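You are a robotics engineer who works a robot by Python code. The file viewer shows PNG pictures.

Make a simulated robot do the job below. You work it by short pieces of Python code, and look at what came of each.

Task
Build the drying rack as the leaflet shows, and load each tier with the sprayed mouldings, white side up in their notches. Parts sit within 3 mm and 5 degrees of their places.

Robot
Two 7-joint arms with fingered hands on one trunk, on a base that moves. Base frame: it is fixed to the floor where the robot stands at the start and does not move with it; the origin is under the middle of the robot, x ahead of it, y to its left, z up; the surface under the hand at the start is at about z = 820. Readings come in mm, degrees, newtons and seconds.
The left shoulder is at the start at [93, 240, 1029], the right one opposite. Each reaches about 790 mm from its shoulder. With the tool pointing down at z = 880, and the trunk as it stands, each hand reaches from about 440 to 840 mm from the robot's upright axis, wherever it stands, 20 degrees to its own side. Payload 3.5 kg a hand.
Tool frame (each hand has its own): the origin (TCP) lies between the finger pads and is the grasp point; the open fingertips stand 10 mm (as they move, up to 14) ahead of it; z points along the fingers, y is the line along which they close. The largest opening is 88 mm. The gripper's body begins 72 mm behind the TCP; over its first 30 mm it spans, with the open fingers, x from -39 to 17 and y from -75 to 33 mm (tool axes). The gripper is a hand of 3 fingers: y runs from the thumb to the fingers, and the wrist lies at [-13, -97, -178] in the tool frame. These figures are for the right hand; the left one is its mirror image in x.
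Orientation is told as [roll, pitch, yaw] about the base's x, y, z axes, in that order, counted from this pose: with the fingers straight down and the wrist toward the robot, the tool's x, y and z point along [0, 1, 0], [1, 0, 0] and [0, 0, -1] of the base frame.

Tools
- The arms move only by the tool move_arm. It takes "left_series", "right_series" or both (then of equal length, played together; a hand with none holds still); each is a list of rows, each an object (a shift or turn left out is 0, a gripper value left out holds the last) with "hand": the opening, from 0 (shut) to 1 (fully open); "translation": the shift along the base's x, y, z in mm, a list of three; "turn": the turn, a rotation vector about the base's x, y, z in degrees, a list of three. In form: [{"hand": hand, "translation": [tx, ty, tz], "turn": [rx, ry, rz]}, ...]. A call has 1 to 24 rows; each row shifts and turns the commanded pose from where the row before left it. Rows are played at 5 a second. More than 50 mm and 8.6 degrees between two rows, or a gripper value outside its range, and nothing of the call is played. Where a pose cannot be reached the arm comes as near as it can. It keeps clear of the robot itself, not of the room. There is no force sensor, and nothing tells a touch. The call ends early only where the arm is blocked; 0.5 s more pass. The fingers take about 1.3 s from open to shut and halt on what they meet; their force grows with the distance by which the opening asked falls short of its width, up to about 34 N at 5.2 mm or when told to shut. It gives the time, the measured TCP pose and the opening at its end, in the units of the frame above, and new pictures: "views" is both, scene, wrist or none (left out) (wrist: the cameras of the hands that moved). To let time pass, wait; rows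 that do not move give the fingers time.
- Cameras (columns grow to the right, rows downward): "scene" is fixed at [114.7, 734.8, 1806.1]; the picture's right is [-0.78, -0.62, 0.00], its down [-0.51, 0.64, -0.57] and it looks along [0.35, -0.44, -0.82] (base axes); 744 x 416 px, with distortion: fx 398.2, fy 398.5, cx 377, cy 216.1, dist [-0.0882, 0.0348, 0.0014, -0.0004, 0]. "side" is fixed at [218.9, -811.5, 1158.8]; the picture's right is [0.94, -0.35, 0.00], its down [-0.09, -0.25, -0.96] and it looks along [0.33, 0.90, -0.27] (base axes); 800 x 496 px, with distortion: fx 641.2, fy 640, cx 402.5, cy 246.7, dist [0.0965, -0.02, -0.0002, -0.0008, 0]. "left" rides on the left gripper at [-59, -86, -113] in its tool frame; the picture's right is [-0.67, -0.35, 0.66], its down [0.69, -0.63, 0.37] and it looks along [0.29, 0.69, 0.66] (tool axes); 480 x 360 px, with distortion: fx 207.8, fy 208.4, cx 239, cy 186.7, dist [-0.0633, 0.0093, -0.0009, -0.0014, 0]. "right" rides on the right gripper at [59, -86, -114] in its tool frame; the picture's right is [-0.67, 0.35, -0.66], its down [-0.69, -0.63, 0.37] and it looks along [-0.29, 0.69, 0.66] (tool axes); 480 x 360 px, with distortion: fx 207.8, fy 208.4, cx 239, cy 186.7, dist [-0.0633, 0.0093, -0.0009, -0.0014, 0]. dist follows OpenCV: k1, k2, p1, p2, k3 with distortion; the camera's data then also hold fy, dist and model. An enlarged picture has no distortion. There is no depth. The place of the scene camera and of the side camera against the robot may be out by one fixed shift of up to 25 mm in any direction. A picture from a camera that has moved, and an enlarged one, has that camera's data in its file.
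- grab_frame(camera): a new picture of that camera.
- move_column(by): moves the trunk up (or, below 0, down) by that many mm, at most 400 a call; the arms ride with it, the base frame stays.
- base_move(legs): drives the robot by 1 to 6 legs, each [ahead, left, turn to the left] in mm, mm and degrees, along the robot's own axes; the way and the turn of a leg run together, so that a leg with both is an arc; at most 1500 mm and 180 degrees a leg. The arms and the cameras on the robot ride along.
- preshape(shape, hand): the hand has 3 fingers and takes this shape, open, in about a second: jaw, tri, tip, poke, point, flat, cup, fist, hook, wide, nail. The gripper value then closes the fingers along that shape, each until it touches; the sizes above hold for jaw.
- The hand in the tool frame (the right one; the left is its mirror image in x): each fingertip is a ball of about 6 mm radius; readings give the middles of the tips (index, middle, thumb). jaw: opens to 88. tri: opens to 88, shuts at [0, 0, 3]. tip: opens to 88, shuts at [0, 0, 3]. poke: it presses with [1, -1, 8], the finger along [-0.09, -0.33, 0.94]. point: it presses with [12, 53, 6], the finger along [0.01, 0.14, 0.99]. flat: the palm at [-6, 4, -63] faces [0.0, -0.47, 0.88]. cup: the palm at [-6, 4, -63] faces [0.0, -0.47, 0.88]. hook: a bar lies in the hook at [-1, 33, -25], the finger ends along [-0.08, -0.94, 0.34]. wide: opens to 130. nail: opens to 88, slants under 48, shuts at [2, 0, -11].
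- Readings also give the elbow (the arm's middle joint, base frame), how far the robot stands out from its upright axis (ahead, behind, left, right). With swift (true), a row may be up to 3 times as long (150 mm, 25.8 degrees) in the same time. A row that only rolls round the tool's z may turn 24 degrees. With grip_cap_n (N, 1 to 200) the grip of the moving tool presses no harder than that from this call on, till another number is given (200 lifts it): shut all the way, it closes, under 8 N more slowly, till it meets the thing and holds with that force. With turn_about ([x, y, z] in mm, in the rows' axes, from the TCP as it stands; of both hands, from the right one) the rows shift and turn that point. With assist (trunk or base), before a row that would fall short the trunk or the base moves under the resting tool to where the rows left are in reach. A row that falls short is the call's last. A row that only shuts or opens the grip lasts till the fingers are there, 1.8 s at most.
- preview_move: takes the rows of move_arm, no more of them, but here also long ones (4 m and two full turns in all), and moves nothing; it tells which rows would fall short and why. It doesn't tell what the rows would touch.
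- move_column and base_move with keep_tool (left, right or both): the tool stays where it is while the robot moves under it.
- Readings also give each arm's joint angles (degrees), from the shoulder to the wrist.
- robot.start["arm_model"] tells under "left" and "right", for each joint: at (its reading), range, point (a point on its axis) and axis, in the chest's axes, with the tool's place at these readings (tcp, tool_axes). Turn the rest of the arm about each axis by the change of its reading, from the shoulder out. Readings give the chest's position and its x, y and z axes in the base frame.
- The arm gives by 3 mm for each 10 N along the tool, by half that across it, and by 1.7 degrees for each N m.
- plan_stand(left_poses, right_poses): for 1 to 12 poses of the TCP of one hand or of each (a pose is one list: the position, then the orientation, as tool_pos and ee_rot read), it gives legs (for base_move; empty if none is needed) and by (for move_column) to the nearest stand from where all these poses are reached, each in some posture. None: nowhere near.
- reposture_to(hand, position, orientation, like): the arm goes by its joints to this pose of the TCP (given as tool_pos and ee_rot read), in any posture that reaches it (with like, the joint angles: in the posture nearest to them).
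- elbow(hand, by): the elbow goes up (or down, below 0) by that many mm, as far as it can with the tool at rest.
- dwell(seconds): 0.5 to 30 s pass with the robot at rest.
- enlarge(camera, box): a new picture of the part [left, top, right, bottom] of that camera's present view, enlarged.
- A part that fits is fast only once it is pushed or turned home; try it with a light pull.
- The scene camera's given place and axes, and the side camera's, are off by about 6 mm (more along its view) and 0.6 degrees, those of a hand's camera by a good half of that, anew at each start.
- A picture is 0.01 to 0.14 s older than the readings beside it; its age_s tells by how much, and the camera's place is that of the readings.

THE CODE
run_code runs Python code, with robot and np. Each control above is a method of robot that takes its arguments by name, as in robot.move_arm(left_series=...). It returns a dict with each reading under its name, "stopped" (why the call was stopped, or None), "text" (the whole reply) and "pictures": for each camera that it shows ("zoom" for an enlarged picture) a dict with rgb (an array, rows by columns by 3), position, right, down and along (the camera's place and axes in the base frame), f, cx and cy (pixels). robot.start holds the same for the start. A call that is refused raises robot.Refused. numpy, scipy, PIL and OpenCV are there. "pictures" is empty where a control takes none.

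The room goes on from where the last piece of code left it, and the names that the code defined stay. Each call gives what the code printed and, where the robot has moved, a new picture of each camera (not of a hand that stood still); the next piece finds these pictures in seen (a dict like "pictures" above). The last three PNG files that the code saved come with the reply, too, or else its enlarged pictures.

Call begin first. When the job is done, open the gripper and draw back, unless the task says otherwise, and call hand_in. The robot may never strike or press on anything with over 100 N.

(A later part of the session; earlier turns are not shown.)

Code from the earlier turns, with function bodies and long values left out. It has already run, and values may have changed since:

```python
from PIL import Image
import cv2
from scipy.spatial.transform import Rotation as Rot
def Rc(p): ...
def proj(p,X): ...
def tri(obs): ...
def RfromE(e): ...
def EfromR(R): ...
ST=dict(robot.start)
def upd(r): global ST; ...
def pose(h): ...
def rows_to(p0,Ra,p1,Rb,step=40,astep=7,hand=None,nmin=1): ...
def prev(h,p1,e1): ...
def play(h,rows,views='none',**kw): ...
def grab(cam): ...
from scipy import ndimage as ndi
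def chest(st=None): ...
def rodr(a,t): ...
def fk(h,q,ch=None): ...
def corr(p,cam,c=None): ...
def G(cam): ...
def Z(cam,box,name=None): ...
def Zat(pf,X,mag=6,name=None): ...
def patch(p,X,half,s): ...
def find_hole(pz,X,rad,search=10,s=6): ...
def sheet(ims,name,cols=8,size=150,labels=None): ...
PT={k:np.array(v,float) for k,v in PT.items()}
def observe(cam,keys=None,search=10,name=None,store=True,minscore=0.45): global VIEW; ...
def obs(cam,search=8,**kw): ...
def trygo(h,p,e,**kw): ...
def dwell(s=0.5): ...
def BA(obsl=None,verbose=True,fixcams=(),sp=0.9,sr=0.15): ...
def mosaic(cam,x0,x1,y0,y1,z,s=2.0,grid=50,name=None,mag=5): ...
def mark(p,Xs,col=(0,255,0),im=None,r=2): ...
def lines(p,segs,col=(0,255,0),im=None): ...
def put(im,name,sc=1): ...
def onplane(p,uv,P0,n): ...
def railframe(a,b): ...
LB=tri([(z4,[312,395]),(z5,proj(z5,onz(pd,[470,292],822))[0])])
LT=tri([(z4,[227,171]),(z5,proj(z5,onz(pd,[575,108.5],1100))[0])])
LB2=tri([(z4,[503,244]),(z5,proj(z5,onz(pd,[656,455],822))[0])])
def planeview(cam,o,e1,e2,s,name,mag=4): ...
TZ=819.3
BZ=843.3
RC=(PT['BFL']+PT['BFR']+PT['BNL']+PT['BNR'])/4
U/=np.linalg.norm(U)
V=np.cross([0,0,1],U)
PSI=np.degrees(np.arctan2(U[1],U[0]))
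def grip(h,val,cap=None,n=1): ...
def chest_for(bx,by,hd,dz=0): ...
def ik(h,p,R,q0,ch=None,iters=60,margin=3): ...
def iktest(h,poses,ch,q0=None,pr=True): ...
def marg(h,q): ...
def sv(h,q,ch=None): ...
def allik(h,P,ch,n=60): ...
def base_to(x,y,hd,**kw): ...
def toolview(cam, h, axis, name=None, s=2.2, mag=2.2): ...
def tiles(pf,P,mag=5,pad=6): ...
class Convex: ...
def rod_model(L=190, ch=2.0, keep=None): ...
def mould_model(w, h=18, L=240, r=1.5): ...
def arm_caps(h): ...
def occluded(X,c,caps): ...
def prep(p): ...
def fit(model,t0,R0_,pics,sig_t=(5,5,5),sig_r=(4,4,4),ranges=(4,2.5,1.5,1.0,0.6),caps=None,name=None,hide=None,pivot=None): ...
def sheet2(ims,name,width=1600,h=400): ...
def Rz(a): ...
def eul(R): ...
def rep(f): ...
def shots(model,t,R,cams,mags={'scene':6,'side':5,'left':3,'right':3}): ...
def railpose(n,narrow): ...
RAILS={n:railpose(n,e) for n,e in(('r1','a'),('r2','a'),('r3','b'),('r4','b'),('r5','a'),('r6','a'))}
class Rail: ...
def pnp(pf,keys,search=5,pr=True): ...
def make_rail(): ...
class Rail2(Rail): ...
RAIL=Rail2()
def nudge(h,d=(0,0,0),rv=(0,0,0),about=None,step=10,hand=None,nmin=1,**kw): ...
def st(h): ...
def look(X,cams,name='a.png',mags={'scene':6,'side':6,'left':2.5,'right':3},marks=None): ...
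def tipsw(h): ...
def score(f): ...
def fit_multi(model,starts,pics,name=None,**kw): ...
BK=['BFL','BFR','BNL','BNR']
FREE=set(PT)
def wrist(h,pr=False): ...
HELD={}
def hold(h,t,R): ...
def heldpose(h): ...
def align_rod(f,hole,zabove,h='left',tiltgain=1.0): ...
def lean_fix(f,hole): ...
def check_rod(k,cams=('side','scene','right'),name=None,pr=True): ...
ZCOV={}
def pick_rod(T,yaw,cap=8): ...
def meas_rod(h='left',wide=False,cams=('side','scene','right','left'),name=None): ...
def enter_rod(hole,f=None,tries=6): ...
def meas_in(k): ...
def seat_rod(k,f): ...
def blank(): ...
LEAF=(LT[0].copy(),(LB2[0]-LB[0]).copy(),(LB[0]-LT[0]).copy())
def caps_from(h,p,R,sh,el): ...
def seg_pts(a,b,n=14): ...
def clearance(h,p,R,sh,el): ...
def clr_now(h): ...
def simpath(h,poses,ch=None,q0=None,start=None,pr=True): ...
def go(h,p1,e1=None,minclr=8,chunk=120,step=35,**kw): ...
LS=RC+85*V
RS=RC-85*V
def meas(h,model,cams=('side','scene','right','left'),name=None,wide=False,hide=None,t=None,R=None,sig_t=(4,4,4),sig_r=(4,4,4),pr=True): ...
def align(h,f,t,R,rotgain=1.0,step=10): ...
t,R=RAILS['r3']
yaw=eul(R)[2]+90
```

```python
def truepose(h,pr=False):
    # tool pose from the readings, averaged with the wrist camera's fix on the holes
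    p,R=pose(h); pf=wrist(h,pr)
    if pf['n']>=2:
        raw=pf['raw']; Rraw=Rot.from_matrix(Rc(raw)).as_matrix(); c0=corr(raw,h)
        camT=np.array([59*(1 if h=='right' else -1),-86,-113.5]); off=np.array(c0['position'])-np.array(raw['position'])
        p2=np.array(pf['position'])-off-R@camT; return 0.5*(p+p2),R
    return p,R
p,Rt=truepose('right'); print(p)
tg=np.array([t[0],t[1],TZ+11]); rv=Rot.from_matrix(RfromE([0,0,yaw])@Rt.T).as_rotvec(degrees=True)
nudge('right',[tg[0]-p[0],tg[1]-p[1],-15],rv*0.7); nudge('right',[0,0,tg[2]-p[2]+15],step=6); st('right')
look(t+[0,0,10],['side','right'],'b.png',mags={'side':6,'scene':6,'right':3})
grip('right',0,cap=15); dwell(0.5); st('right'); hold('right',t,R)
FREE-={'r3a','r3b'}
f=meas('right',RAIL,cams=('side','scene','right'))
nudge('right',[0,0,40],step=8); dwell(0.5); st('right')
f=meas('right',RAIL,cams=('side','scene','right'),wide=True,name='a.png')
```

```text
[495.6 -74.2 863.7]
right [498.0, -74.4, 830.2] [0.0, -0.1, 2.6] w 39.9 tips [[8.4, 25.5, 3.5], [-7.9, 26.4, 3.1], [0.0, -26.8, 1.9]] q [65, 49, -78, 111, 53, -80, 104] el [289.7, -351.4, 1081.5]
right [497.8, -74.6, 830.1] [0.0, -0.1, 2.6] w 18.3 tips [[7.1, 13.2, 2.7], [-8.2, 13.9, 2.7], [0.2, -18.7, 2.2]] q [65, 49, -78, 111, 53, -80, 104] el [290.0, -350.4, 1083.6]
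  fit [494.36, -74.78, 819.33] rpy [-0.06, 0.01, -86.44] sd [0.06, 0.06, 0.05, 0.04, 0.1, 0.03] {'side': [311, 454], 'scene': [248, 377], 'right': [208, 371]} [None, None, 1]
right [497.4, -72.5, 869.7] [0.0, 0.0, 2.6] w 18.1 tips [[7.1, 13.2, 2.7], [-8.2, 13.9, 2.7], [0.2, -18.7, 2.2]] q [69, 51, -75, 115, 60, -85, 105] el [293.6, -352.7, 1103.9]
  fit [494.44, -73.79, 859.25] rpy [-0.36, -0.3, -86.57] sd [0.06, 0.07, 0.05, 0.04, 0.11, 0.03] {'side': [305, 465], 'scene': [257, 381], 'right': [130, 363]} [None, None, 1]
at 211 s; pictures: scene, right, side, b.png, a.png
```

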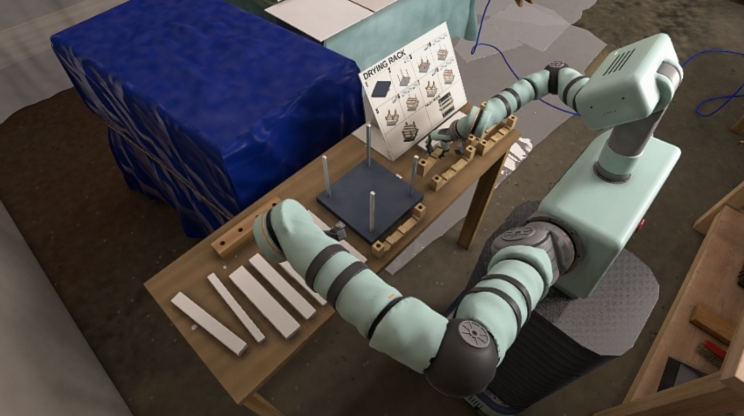

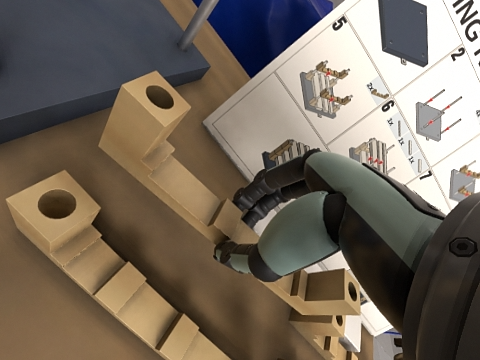

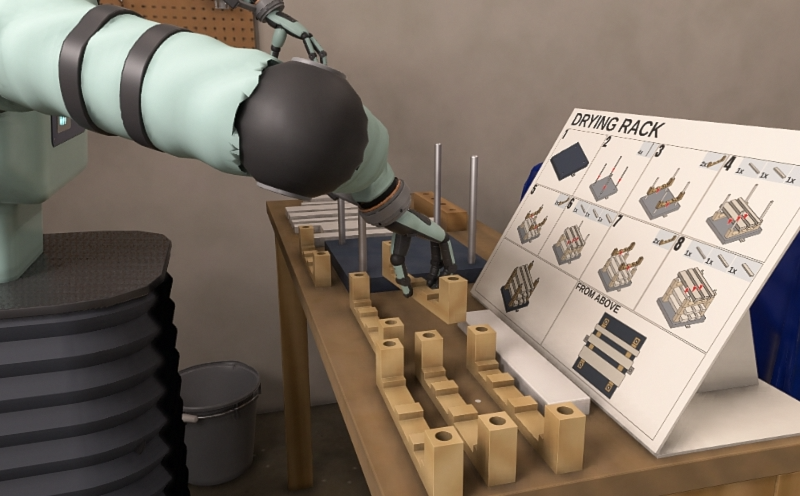

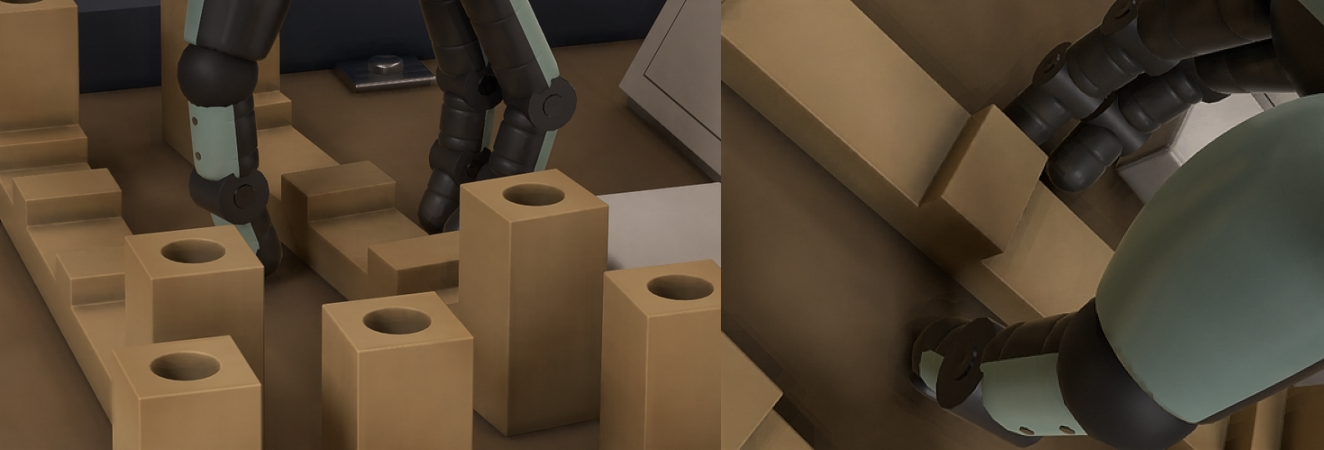

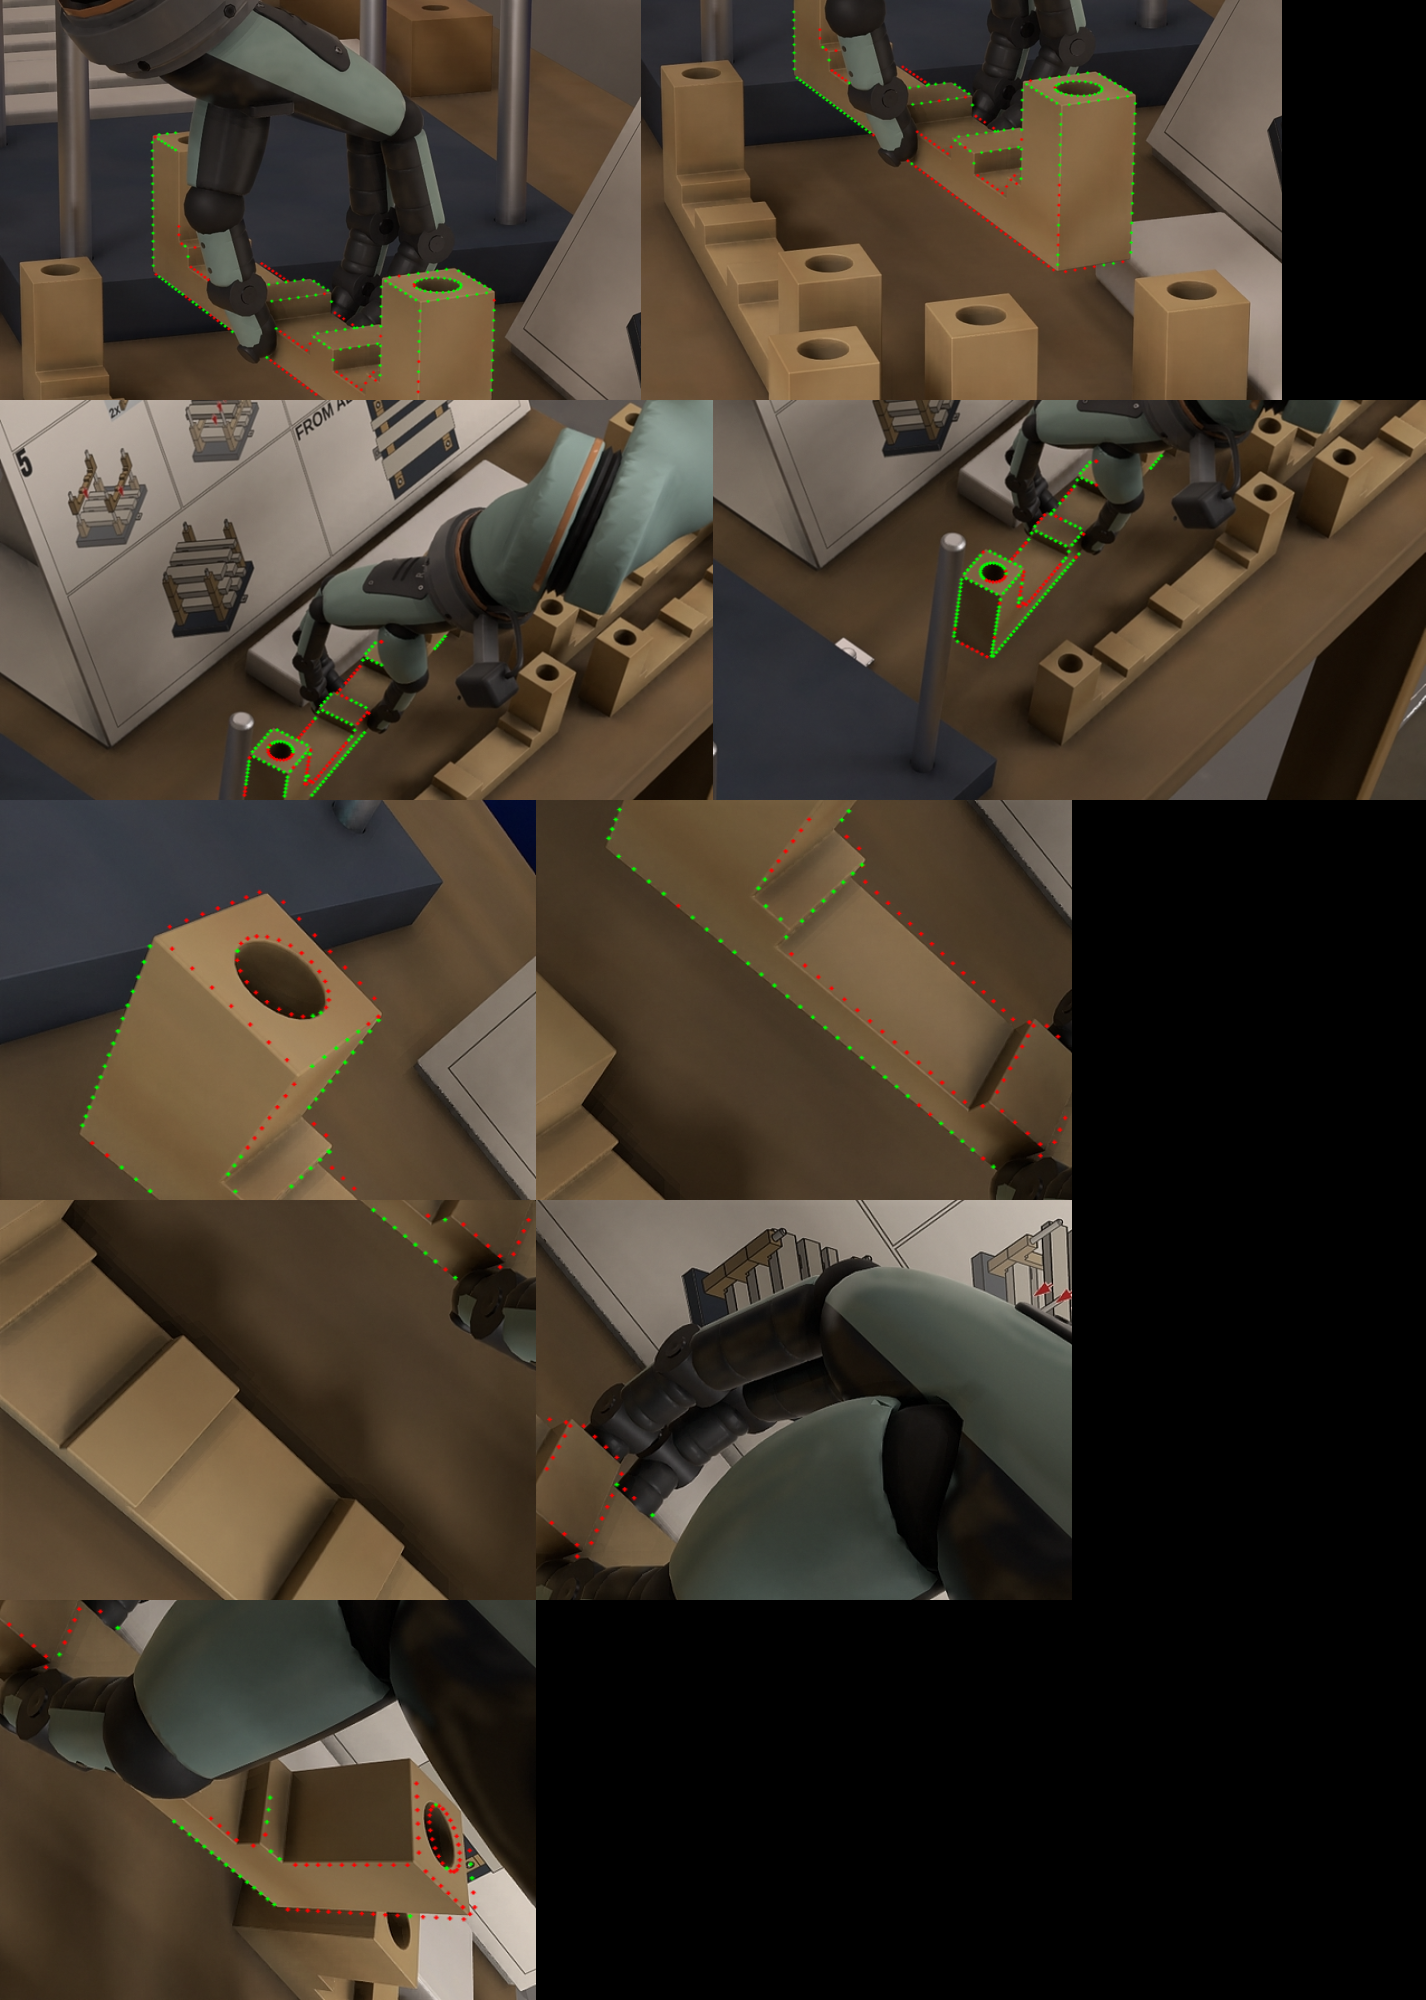

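```python
def sheet2(ims,name,width=1500,h=280):
    if len(ims)<=3: h=420
    ims=[cv2.resize(i,(int(i.shape[1]*h/i.shape[0]),h),interpolation=cv2.INTER_AREA) for i in ims]; rows=[[]]
    for i in ims:
        if sum(a.shape[1] for a in rows[-1])+i.shape[1]>width: rows.append([])
        rows[-1].append(i)
    wd=max(sum(a.shape[1] for a in r) for r in rows); out=np.zeros((h*len(rows),wd,3),np.uint8)
    for k,r in enumerate(rows): a=np.hstack(r); out[k*h:(k+1)*h,:a.shape[1]]=a
    Image.fromarray(out).save(name)
RR=Rz(PSI)
class Box:
    def __init__(s,lo,hi,step=4):
        s.lo=np.array(lo,float);s.hi=np.array(hi,float); X=[];T=[];N=[]
        for ax in range(3):
            o=[a for a in range(3) if a!=ax]
            for i in(0,1):
                for j in(0,1):
                    L=s.hi[ax]-s.lo[ax]; n=max(1,int((L-3)/step))
                    for t in(np.arange(n)+.5)/n:
                        x=np.zeros(3); x[ax]=s.lo[ax]+1.5+t*(L-3); x[o[0]]=(s.lo,s.hi)[i][o[0]]; x[o[1]]=(s.lo,s.hi)[j][o[1]]
                        X.append(x);T.append(np.eye(3)[ax]);N.append([np.eye(3)[o[0]]*(2*i-1),np.eye(3)[o[1]]*(2*j-1)])
        s.X=np.array(X);s.T=np.array(T);s.N=np.array(N)
    def pts(s): return s.X
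    def samples(s,c):
        v=(np.einsum('nij,nj->ni',s.N,c-s.X)>0).any(1); return s.X[v],s.T[v]
for hs in(114.5,115,115.5):
    m=Box([-hs,-hs,-24],[hs,hs,0]); f=fit(m,RC,RR,shots(m,RC,RR,['scene','side']),ranges=(2,1,.6)); print(hs,rep(f))
def carry(h,t,R,**kw):
    Rt=R@HELD[h][1].T; go(h,np.array(t)-Rt@HELD[h][0],Rt,**kw)
p,_=pose('right'); go('right',[p[0],p[1],1045],step=25)
carry('right',[RS[0],RS[1],1030],RR,step=20); dwell(0.5)
f=meas('right',RAIL,cams=('side','scene'),wide=True,name='a.png')
```

```text
114.5 t [563.6, 173.74, 843.54] rpy [-0.06, -0.17, -4.42] sd [0.05, 0.05, 0.07, 0.03, 0.04, 0.03] {'scene': [496, 629], 'side': [170, 327]}
115 t [563.7, 173.16, 843.39] rpy [-0.1, 0.17, -4.54] sd [0.06, 0.06, 0.07, 0.04, 0.03, 0.03] {'scene': [411, 629], 'side': [180, 326]}
115.5 t [563.87, 172.38, 843.07] rpy [-0.36, 0.53, -4.68] sd [0.06, 0.08, 0.1, 0.05, 0.04, 0.03] {'scene': [400, 641], 'side': [126, 332]}
right at [498.5, -73.7, 1044.8] [0.0, 0.0, 2.6] clr (163.3, 'thumb', 'BNR') el [297, -360, 1213] q [89, 60, -68, 120, 91, -96, 104]
right at [555.9, 92.1, 1040.9] [0.4, -0.5, 85.1] clr (90.6, 'fing', 'BFR') el [366, -209, 1153] q [87, 25, -52, 68, 122, -87, -8]
  fit [554.61, 89.36, 1029.59] rpy [-1.77, -0.49, -4.37] sd [0.06, 0.11, 0.04, 0.19, 0.04, 0.05] {'side': [292, 517], 'scene': [279, 530]} [None, None]
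at 224 s; pictures: scene, right, side, a.png
```

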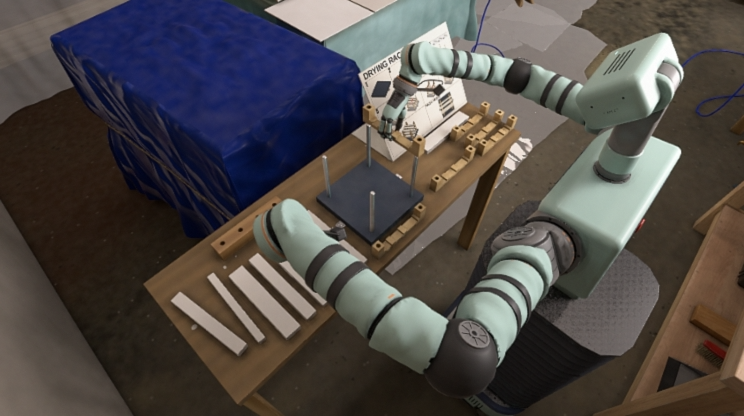

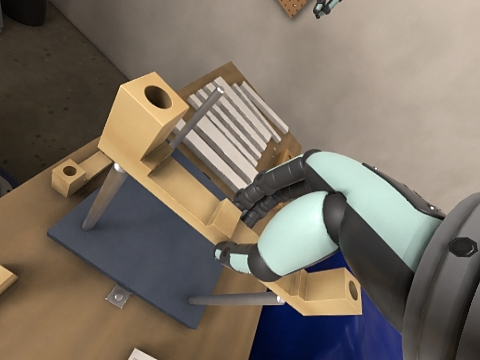

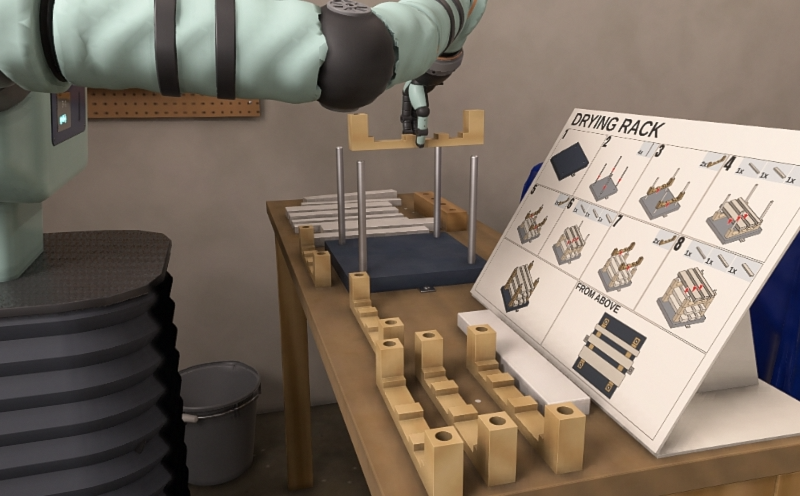

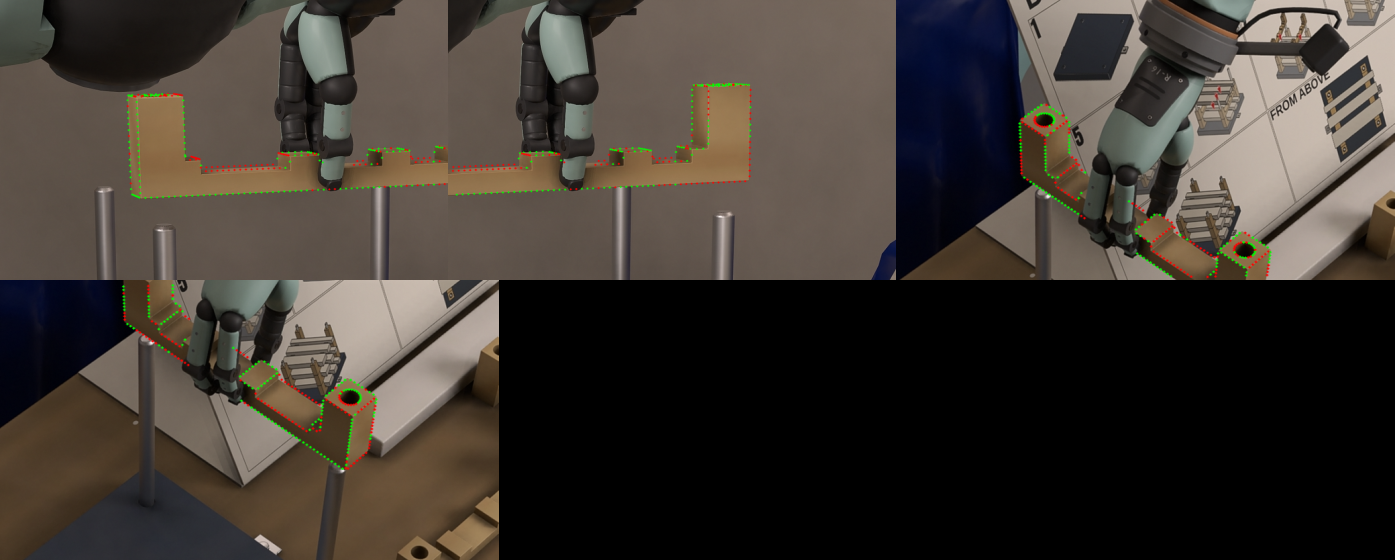

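```python
class Multi:
    def __init__(s,parts,origin): s.parts=parts; s.o=np.array(origin,float)
    def pts(s): return np.vstack([m.pts()@R.T+t for m,t,R in s.parts])-s.o
    def samples(s,c):
        X=[];T=[]
        for m,t,R in s.parts:
            x,tt=m.samples((c+s.o-t)@R)
            if len(x): X.append(x@R.T+t-s.o);T.append(tt@R.T)
        return np.vstack(X),np.vstack(T)
def boxhide(objs):
    B=[]
    for m,t,R in objs:
        if hasattr(m,'boxes'): B+=[(lo,hi,t,R) for lo,hi in m.boxes]
        elif hasattr(m,'V'): B.append((m.V.min(0)+0.8,m.V.max(0)-0.8,t,R))
        else: B.append((m.lo+.2,m.hi-.2,t,R))
    def hide(X,c):
        occ=np.zeros(len(X),bool)
        for lo,hi,t,R in B:
            x=(X-t)@R; d=(c-X)@R+1e-9; t1=(lo-x)/d;t2=(hi-x)/d; tn=np.minimum(t1,t2).max(1);tf=np.maximum(t1,t2).min(1); occ|=(tf>np.maximum(tn,0))&(tn<1)
        return occ
    return hide
PLATE=Box([-114.7,-114.7,-24],[114.7,114.7,0],step=6)
PLACED={}   # name -> (model,t,R)
def static_parts(rods=BK):
    out=[(PLATE,RC,RR)]
    for k in rods:
        zc=ZCOV.get(k,BZ); out.append((rod_model(190,2,keep=lambda X,zc=zc:X[:,2]>zc+3-1013.4),np.r_[PT[k][:2]+[0,0.15],1013.4],np.eye(3)))
    return out+list(PLACED.values())
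def locate(h,rods=BK,extra=(),name=None,pr=False,mag=2.5):
    pf=G(h); c=np.array(pf['position']); parts=static_parts(rods)+list(extra); m=Multi(parts,c)
    occ=[PLACED[k] for k in PLACED]+[(PLATE,RC,RR)]+[(HM[k],)+heldpose(k) for k in HM]
    pics=tiles(pf,m.pts()+c,mag)
    f=fit(m,c,np.eye(3),pics,sig_t=(1.2,1.2,1.2),sig_r=(.12,.12,.12),ranges=(3,2,1.2,0.8,0.6),hide=boxhide(occ),name=name)
    # world seen as moved by (t,R): move the camera the other way
    Rn=Rc(pf)@f['R']; pos=c+f['R'].T@(c-f['t']); raw=pf['raw']; Rr=Rot.from_matrix(Rc(raw)).as_matrix()
    cc=np.r_[Rot.from_matrix(Rn@Rr.T).as_rotvec(),Rr@(pos-raw['position'])]; q=corr(raw,h,cc); q['c']=cc; q['d']=pos-c; n=score(f); q['n']=n if n>40 and f['sd'][:3].max()<0.75 else 0
    if pr: print('  locate',h,'shift',q['d'].round(1),'rot',eul(f['R'].T).round(2).tolist(),'sd',f['sd'][:3].round(2).tolist(),f['st'])
    return q
HM={'right':RAIL}
t,R=heldpose('right'); pw=G('right'); pics=shots(RAIL,t,R,[pw]); f0=fit(RAIL,t,R,pics); print(rep(f0))
for kw in({},{'hw':11.75},{'hw':12},{'hn':11.5},{'hn':12.5},{'hn':11},{'hg':17.5},{'hg':18.5},{'hr':6.6},{'hr':6.85}):
    print(kw,fit(Rail2(**kw),f0['t'],f0['R'],pics,ranges=(1,.6))['st'])
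q=locate('right',name='a.png',pr=True); q2=locate('left',pr=True)
f=meas('right',RAIL,cams=(q,),name='b.png'); f=meas('right',RAIL,cams=('side','scene')); f=meas('right',RAIL,cams=('side','scene',q,q2))
```

```text
t [555.29, 88.71, 1029.14] rpy [-0.75, -0.78, -4.43] sd [0.06, 0.1, 0.1, 0.19, 0.09, 0.07] {'right': [282, 362]}
{} {'right': [282, 362]}
{'hw': 11.75} {'right': [262, 362]}
{'hw': 12} {'right': [291, 365]}
{'hn': 11.5} {'right': [298, 362]}
{'hn': 12.5} {'right': [278, 362]}
{'hn': 11} {'right': [321, 362]}
{'hg': 17.5} {'right': [278, 363]}
{'hg': 18.5} {'right': [256, 358]}
{'hr': 6.6} {'right': [289, 362]}
{'hr': 6.85} {'right': [269, 362]}
  locate right shift [-0.5  1.4 -0.1] rot [0.01, -0.02, -0.06] sd [0.14, 0.16, 0.2] {'right': [781, 939]}
  locate left shift [ 0.8 -0.3 -0. ] rot [0.03, 0.16, 0.04] sd [0.13, 0.18, 0.32] {'left': [1756, 2179]}
  fit [555.63, 89.92, 1029.17] rpy [-0.57, -0.66, -3.76] sd [0.06, 0.09, 0.1, 0.19, 0.09, 0.07] {'right': [279, 352]} [781]
  fit [555.38, 89.2, 1029.58] rpy [-1.7, -0.35, -3.72] sd [0.06, 0.1, 0.04, 0.19, 0.04, 0.05] {'side': [293, 516], 'scene': [277, 541]} [None, None]
  fit [555.6, 89.8, 1029.41] rpy [-0.57, -0.54, -3.67] sd [0.04, 0.07, 0.04, 0.13, 0.03, 0.03] {'side': [253, 516], 'scene': [291, 540], 'right': [274, 355], 'left': [17, 20]} [None, None, 781, 1756]
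at 233 s; pictures: a.png, b.png
```

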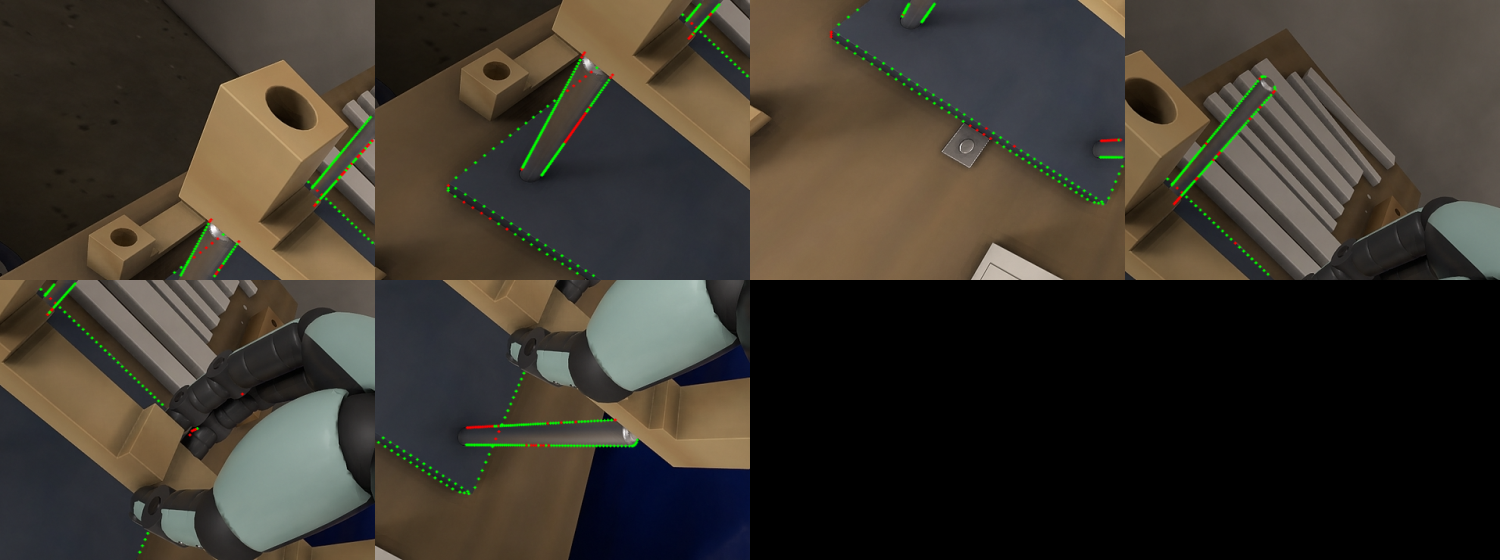

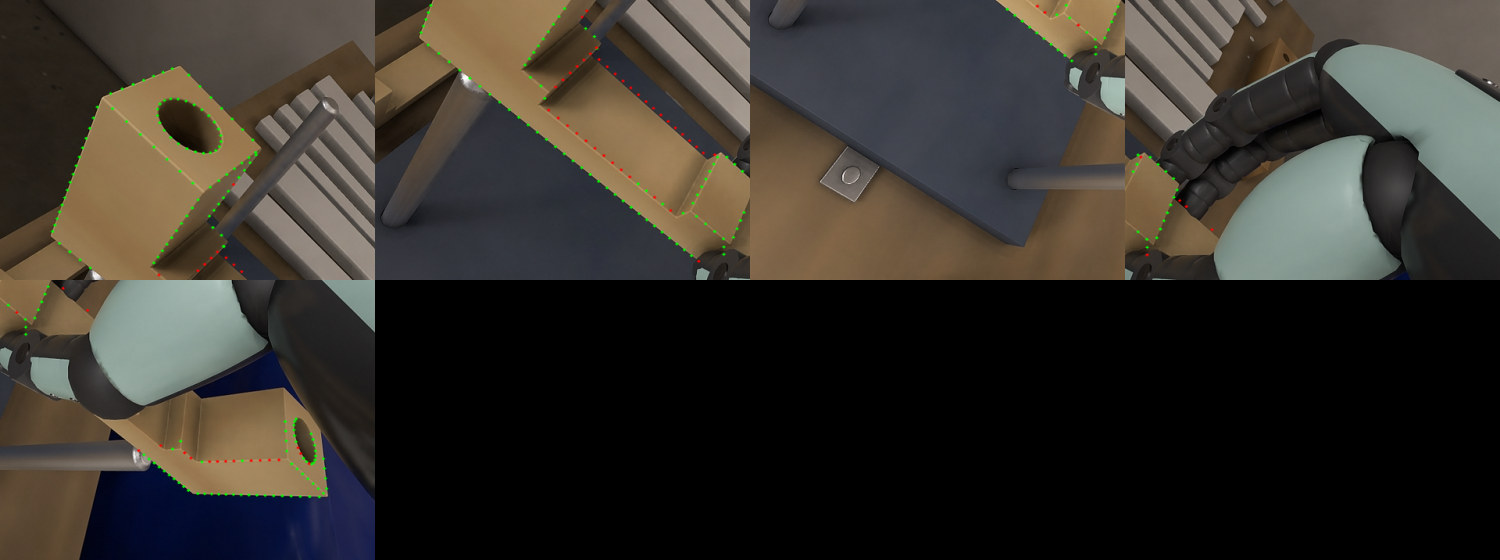

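```python
def edge_h(pics,t,R,x0,x1,y):
    zs=np.arange(7,15,0.05); out=[]
    for p in pics:
        xs=np.linspace(x0+2,x1-2,12); P=np.array([[x,y,z] for z in zs for x in xs])@R.T+t; uv=proj(p,P); H,W=p['rgb'].shape[:2]
        if not((uv[:,0]>0)&(uv[:,0]<W)&(uv[:,1]>0)&(uv[:,1]<H)).all(): continue
        v=ndi.map_coordinates(p['rgb'].mean(2),[uv[:,1],uv[:,0]],order=1).reshape(len(zs),-1).mean(1); g=np.abs(ndi.gaussian_filter1d(v,3,order=1)); out.append((round(float(zs[g.argmax()]),2),round(float(g.max()),1)))
    return out
for x0,x1 in((-68,-40),(-45,-21),(15,29),(45,67)): print(x0,x1,edge_h(pics,f0['t'],f0['R'],x0,x1,-11.9),edge_h(pics,f0['t'],f0['R'],x0,x1,11.9))
for hn in(11,10.5,10): print(hn,fit(Rail2(hn=hn,hw=11.95,hr=6.65),f0['t'],f0['R'],pics,ranges=(1,.6))['st'])
```

```text
-68 -40 [(11.45, 2.0)] [(10.8, 4.8)]
-45 -21 [(11.5, 2.0)] [(10.8, 6.4)]
15 29 [(7.7, 0.8)] [(10.75, 1.6), (10.7, 1.5)]
45 67 [(11.5, 1.9)] [(13.2, 0.1)]
11 {'right': [327, 361]}
10.5 {'right': [323, 362]}
10 {'right': [311, 374]}
at 233 s; pictures: none, as the robot has not moved
```

```python
RAIL=Rail2(hn=11,hw=11.95,hr=6.65); HM={'right':RAIL}
def hidefn(): return boxhide([PLACED[k] for k in PLACED]+[(PLATE,RC,RR)]+[(Box([-5,-5,0],[5,5,170]),PT[k],np.eye(3)) for k in BK])
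def mh(h,rods=BK,cams=('side','scene'),other=False,**kw):
    cs=list(cams)+[locate(h,rods)]
    if other: cs.append(locate('left' if h=='right' else 'right',rods))
    return meas(h,HM[h],cams=cs,hide=hidefn(),**kw)
def hole_err(f,side):
    ks=('BFL','BNL') if side=='L' else('BFR','BNR'); out=[]
    for k,u in zip(ks,(88,-88)):
        x=f['t']+f['R'][:,0]*u; out.append(np.r_[x[:2]-PT[k][:2]-[0,0.15],x[2]])
    return np.array(out)
def rail_target(side,z): c=LS if side=='L' else RS; return np.array([c[0],c[1]+0.15,z])
align('right',f,rail_target('R',1021),RR); f=mh('right'); print(hole_err(f,'R'))
align('right',f,rail_target('R',1016.5),RR,rotgain=0.8); f=mh('right',name='a.png'); print(hole_err(f,'R')); st('right')
```

```text
fit [556.49, 88.91, 1021.27] rpy [-0.11, 0.72, -4.83] sd [0.05, 0.06, 0.04, 0.12, 0.03, 0.03] {'side': [301, 490], 'scene': [318, 550], 'right': [223, 347]} [None, None, 688]
[[  -0.5   -0.7 1020.2]
 [  -0.7    0.5 1022.4]]
  fit [557.59, 88.84, 1016.15] rpy [-0.11, -0.05, -4.29] sd [0.05, 0.07, 0.03, 0.11, 0.03, 0.03] {'side': [297, 495], 'scene': [320, 534], 'right': [226, 361]} [None, None, 651]
[[   0.7    0.  1016.2]
 [   0.3   -0.4 1016.1]]
right [560.0, 91.2, 1028.0] [0.5, -0.8, 84.7] w 17.7 tips [[6.4, 12.6, 4.2], [-8.2, 13.9, 2.7], [0.0, -18.0, 1.8]] q [85, 25, -52, 68, 120, -86, -9] el [364.6, -214.0, 1144.1]
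at 240 s; pictures: scene, right, side, a.png
```

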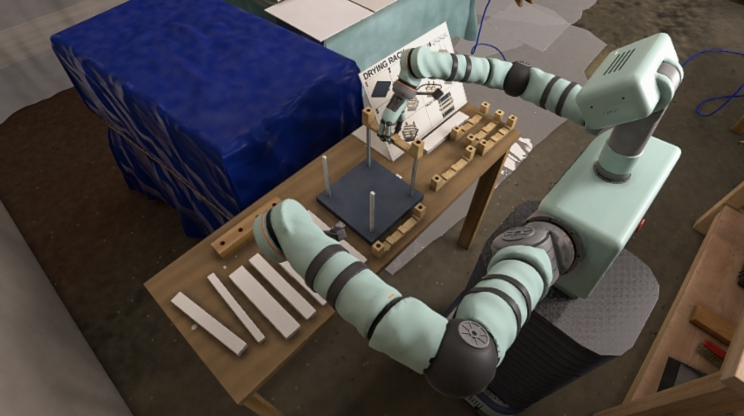

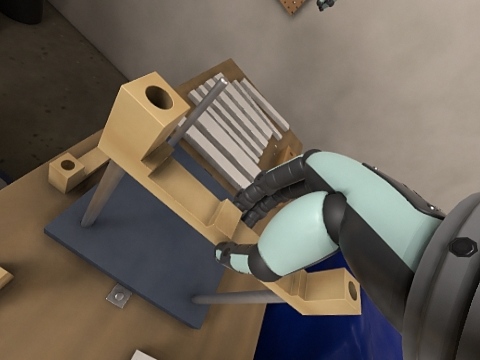

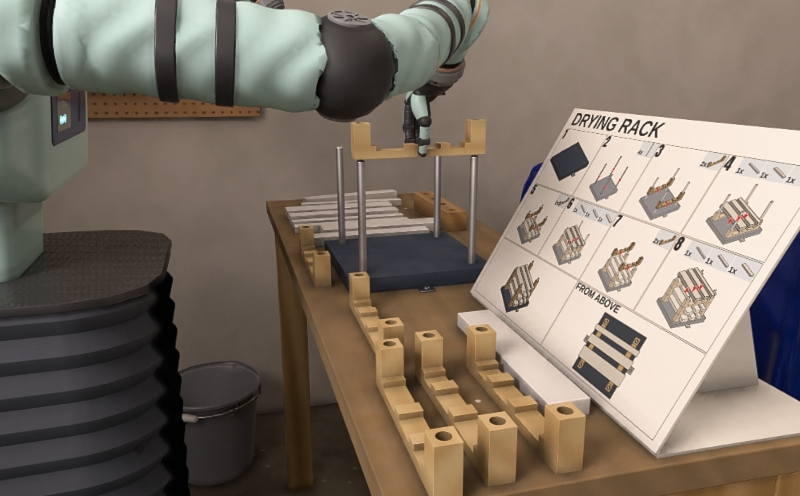

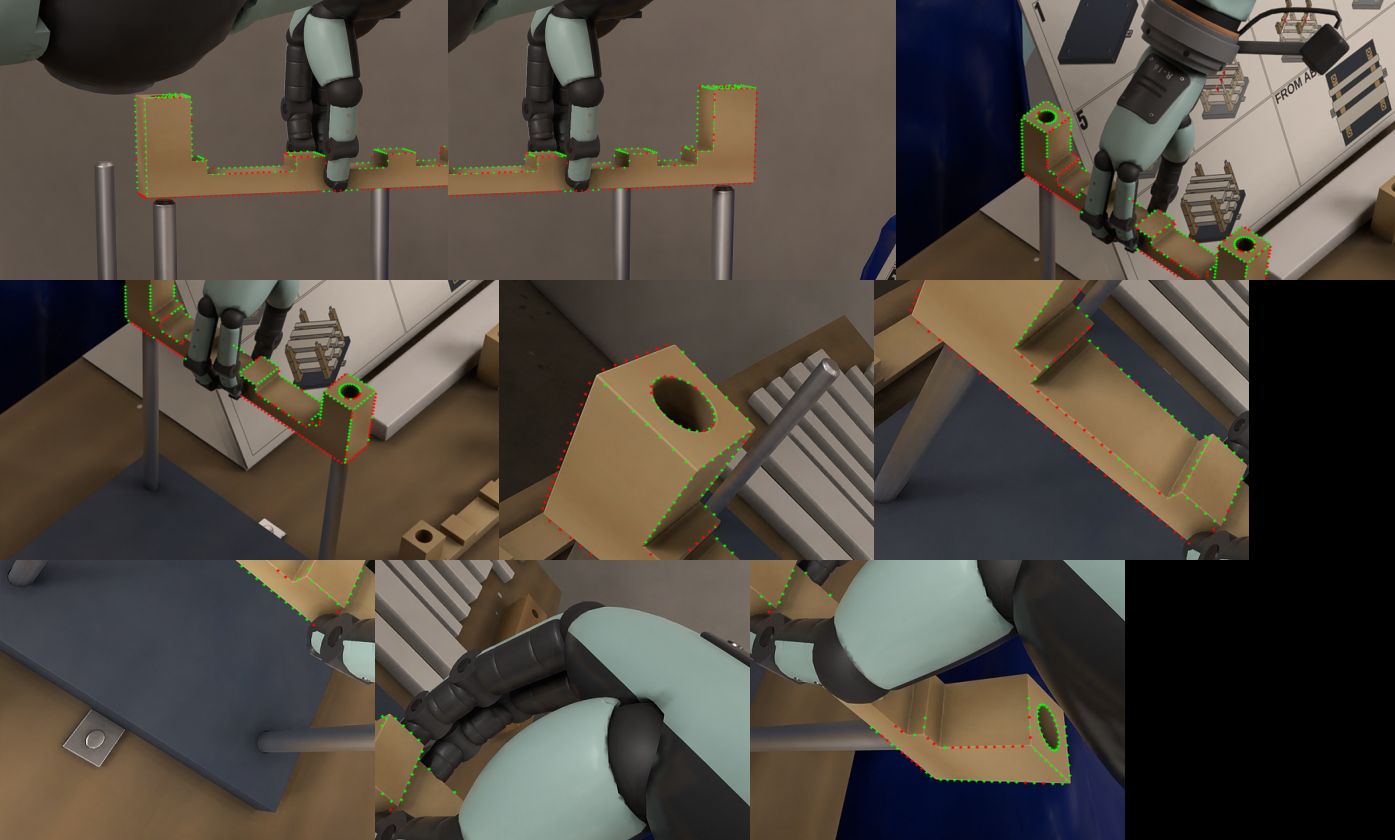

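```python
nudge('right',[-0.4,0.2,-10],step=3); f=mh('right',rods=['BFL','BNL'],name='a.png'); print(hole_err(f,'R')); st('right')
```

```text
fit [557.18, 89.27, 1006.0] rpy [0.05, -0.02, -4.35] sd [0.05, 0.06, 0.04, 0.11, 0.03, 0.03] {'side': [306, 514], 'scene': [325, 545], 'right': [217, 367]} [None, None, 434]
[[   0.3    0.4 1006. ]
 [  -0.1    0.1 1006. ]]
right [557.9, 92.0, 1016.9] [0.5, -0.8, 84.7] w 17.7 tips [[6.4, 12.6, 4.2], [-8.2, 13.9, 2.7], [0.0, -18.0, 1.8]] q [84, 24, -52, 68, 120, -85, -10] el [359.6, -211.2, 1138.5]
at 244 s; pictures: scene, right, side, a.png
```

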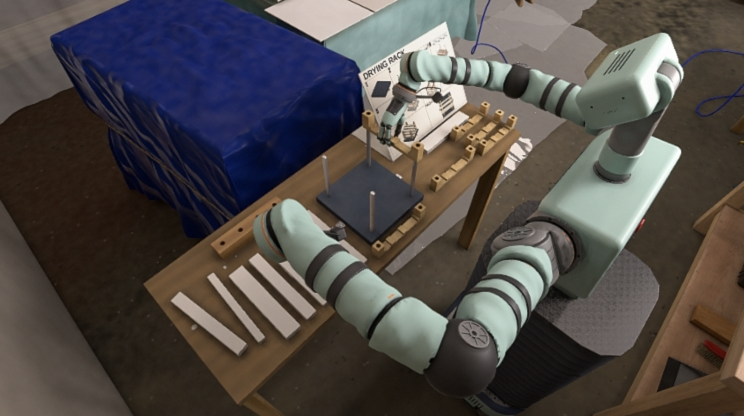

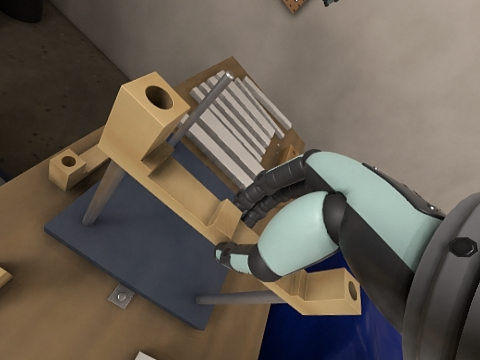

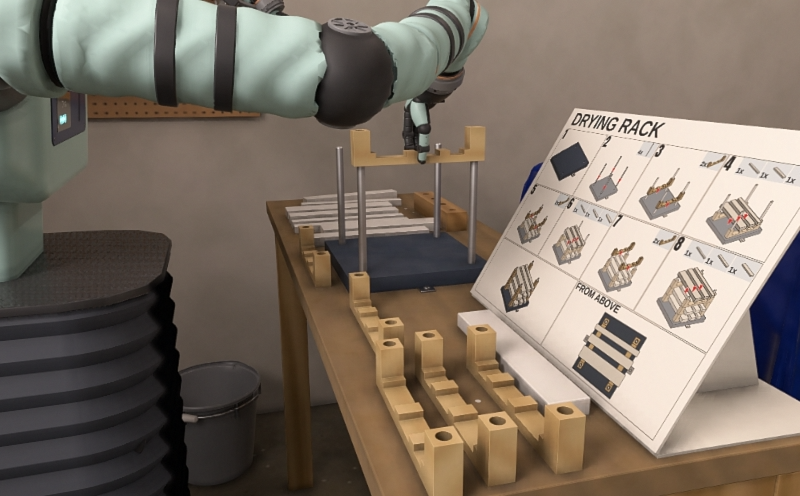

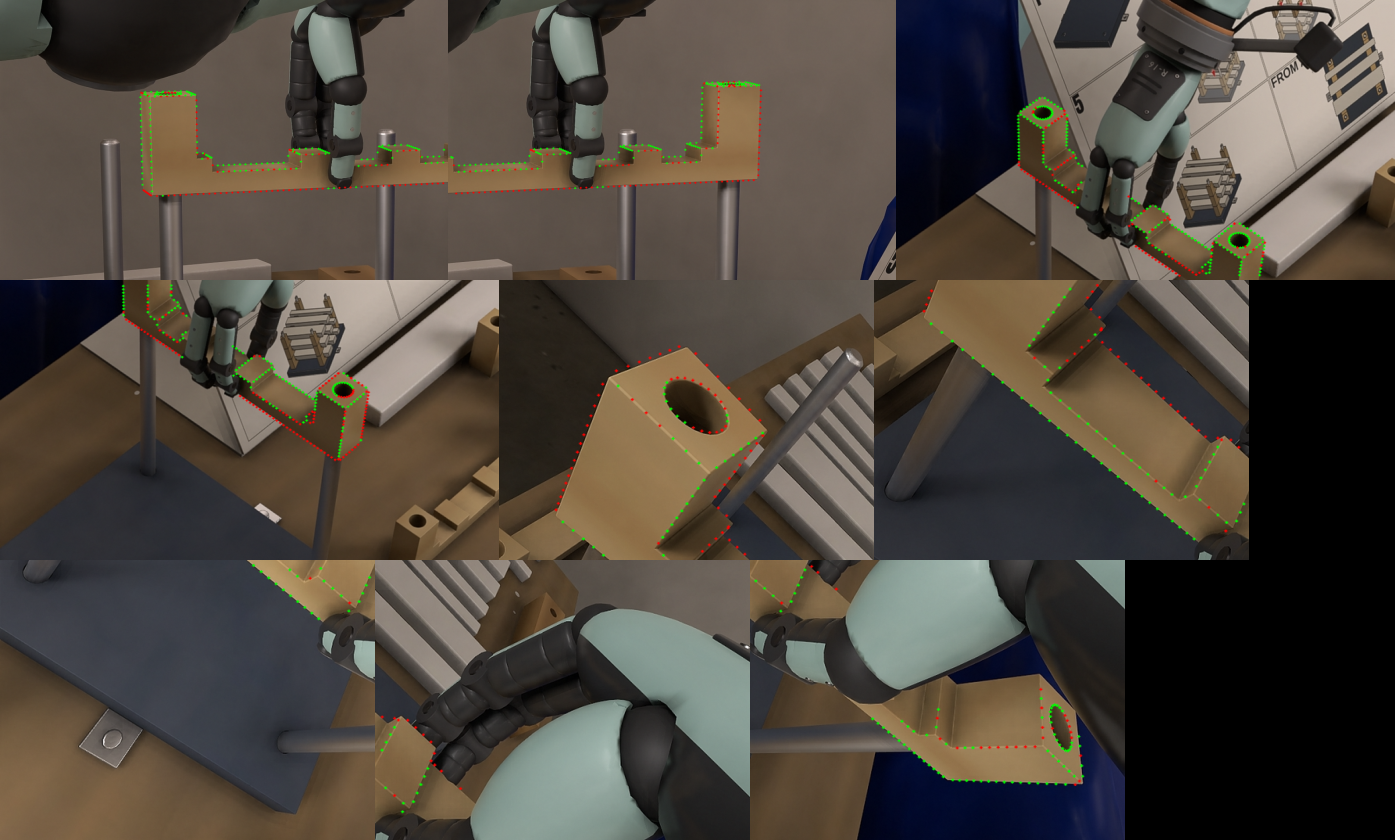

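```python
def slide(h,side,f,zend,dzmax=30):
    rods=['BFL','BNL'] if side=='R' else['BFR','BNR']
    while f['t'][2]>zend+0.9:
        z0=f['t'][2]; dz=min(dzmax,z0-zend-0.3)
        if dz>10 and z0-dz<zend+4: dz=z0-zend-5
        tg=rail_target(side,0); e=np.clip((tg[:2]-f['t'][:2])*0.7,-1.5,1.5); rv=np.clip(Rot.from_matrix(RR@f['R'].T).as_rotvec(degrees=True)*0.5,-.5,.5)
        p,R=pose(h); w,_,_=simpath(h,[[p[0],p[1],p[2]-dz,R]],pr=False); assert w[0]>8,w
        r=nudge(h,[e[0],e[1],-dz],rv,step=5); f=mh(h,rods=rods)
        print('     asked %.1f went %.1f'%(dz,z0-f['t'][2]),clr_now(h),ST[h+'_gripper_width'])
        if r.get('stopped') or abs(eul(f['R'])[1])>1.6 or z0-f['t'][2]<dz-3: print('SLIDE HALTED'); return f,False
        if z0-f['t'][2]<0.3: break
    return f,True
f,ok=slide('right','R',f,BZ); print(ok); st('right')
look(RS+[0,0,15],['side','scene','right'],mags={'side':4,'scene':6,'right':1.5})
```

```text
fit [556.97, 88.39, 976.18] rpy [0.02, 0.15, -4.44] sd [0.05, 0.07, 0.04, 0.12, 0.03, 0.03] {'side': [320, 518], 'scene': [330, 548], 'right': [249, 347]} [None, None, 443]
     asked 30.0 went 29.8 (66.9, 'palm', 'BFR') 17.7
  fit [556.35, 89.12, 946.57] rpy [-0.18, 0.38, -4.27] sd [0.05, 0.06, 0.03, 0.11, 0.03, 0.03] {'side': [360, 492], 'scene': [330, 503], 'right': [208, 338]} [None, None, 345]
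     asked 30.0 went 29.6 (56.7, 'palm', 'BFR') 17.7
  fit [556.91, 89.36, 915.99] rpy [0.15, 0.55, -4.66] sd [0.05, 0.06, 0.04, 0.11, 0.03, 0.03] {'side': [379, 503], 'scene': [336, 514], 'right': [182, 322]} [None, None, 359]
     asked 30.0 went 30.6 (52.4, 'palm', 'BFR') 17.9
  fit [556.88, 89.52, 885.94] rpy [-0.29, 0.82, -4.53] sd [0.05, 0.07, 0.04, 0.13, 0.04, 0.04] {'side': [351, 491], 'scene': [381, 519], 'right': [34, 319]} [None, None, 261]
     asked 30.0 went 30.0 (51.2, 'flange', 'BFR') 17.9
  fit [557.31, 88.45, 856.05] rpy [-0.16, 0.16, -4.67] sd [0.05, 0.06, 0.04, 0.11, 0.03, 0.03] {'side': [362, 514], 'scene': [417, 522], 'right': [182, 331]} [None, None, 334]
     asked 30.0 went 29.9 (53.4, 'flange', 'BFR') 17.9
  fit [557.6, 88.84, 852.45] rpy [-0.05, -1.59, -4.76] sd [0.04, 0.06, 0.04, 0.11, 0.03, 0.03] {'side': [351, 501], 'scene': [437, 525], 'right': [220, 322]} [None, None, 308]
     asked 7.8 went 3.6 (54.0, 'flange', 'BFR') 18.1
SLIDE HALTED
False
right [558.1, 89.9, 862.9] [-0.5, -1.3, 84.3] w 18.1 tips [[7.6, 13.8, 3.4], [-9.2, 14.3, 3.3], [0.0, -18.0, 1.8]] q [70, 18, -54, 61, 106, -72, -26] el [337.7, -196.1, 1051.6]
at 270 s; pictures: scene, right, side, a.png
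```

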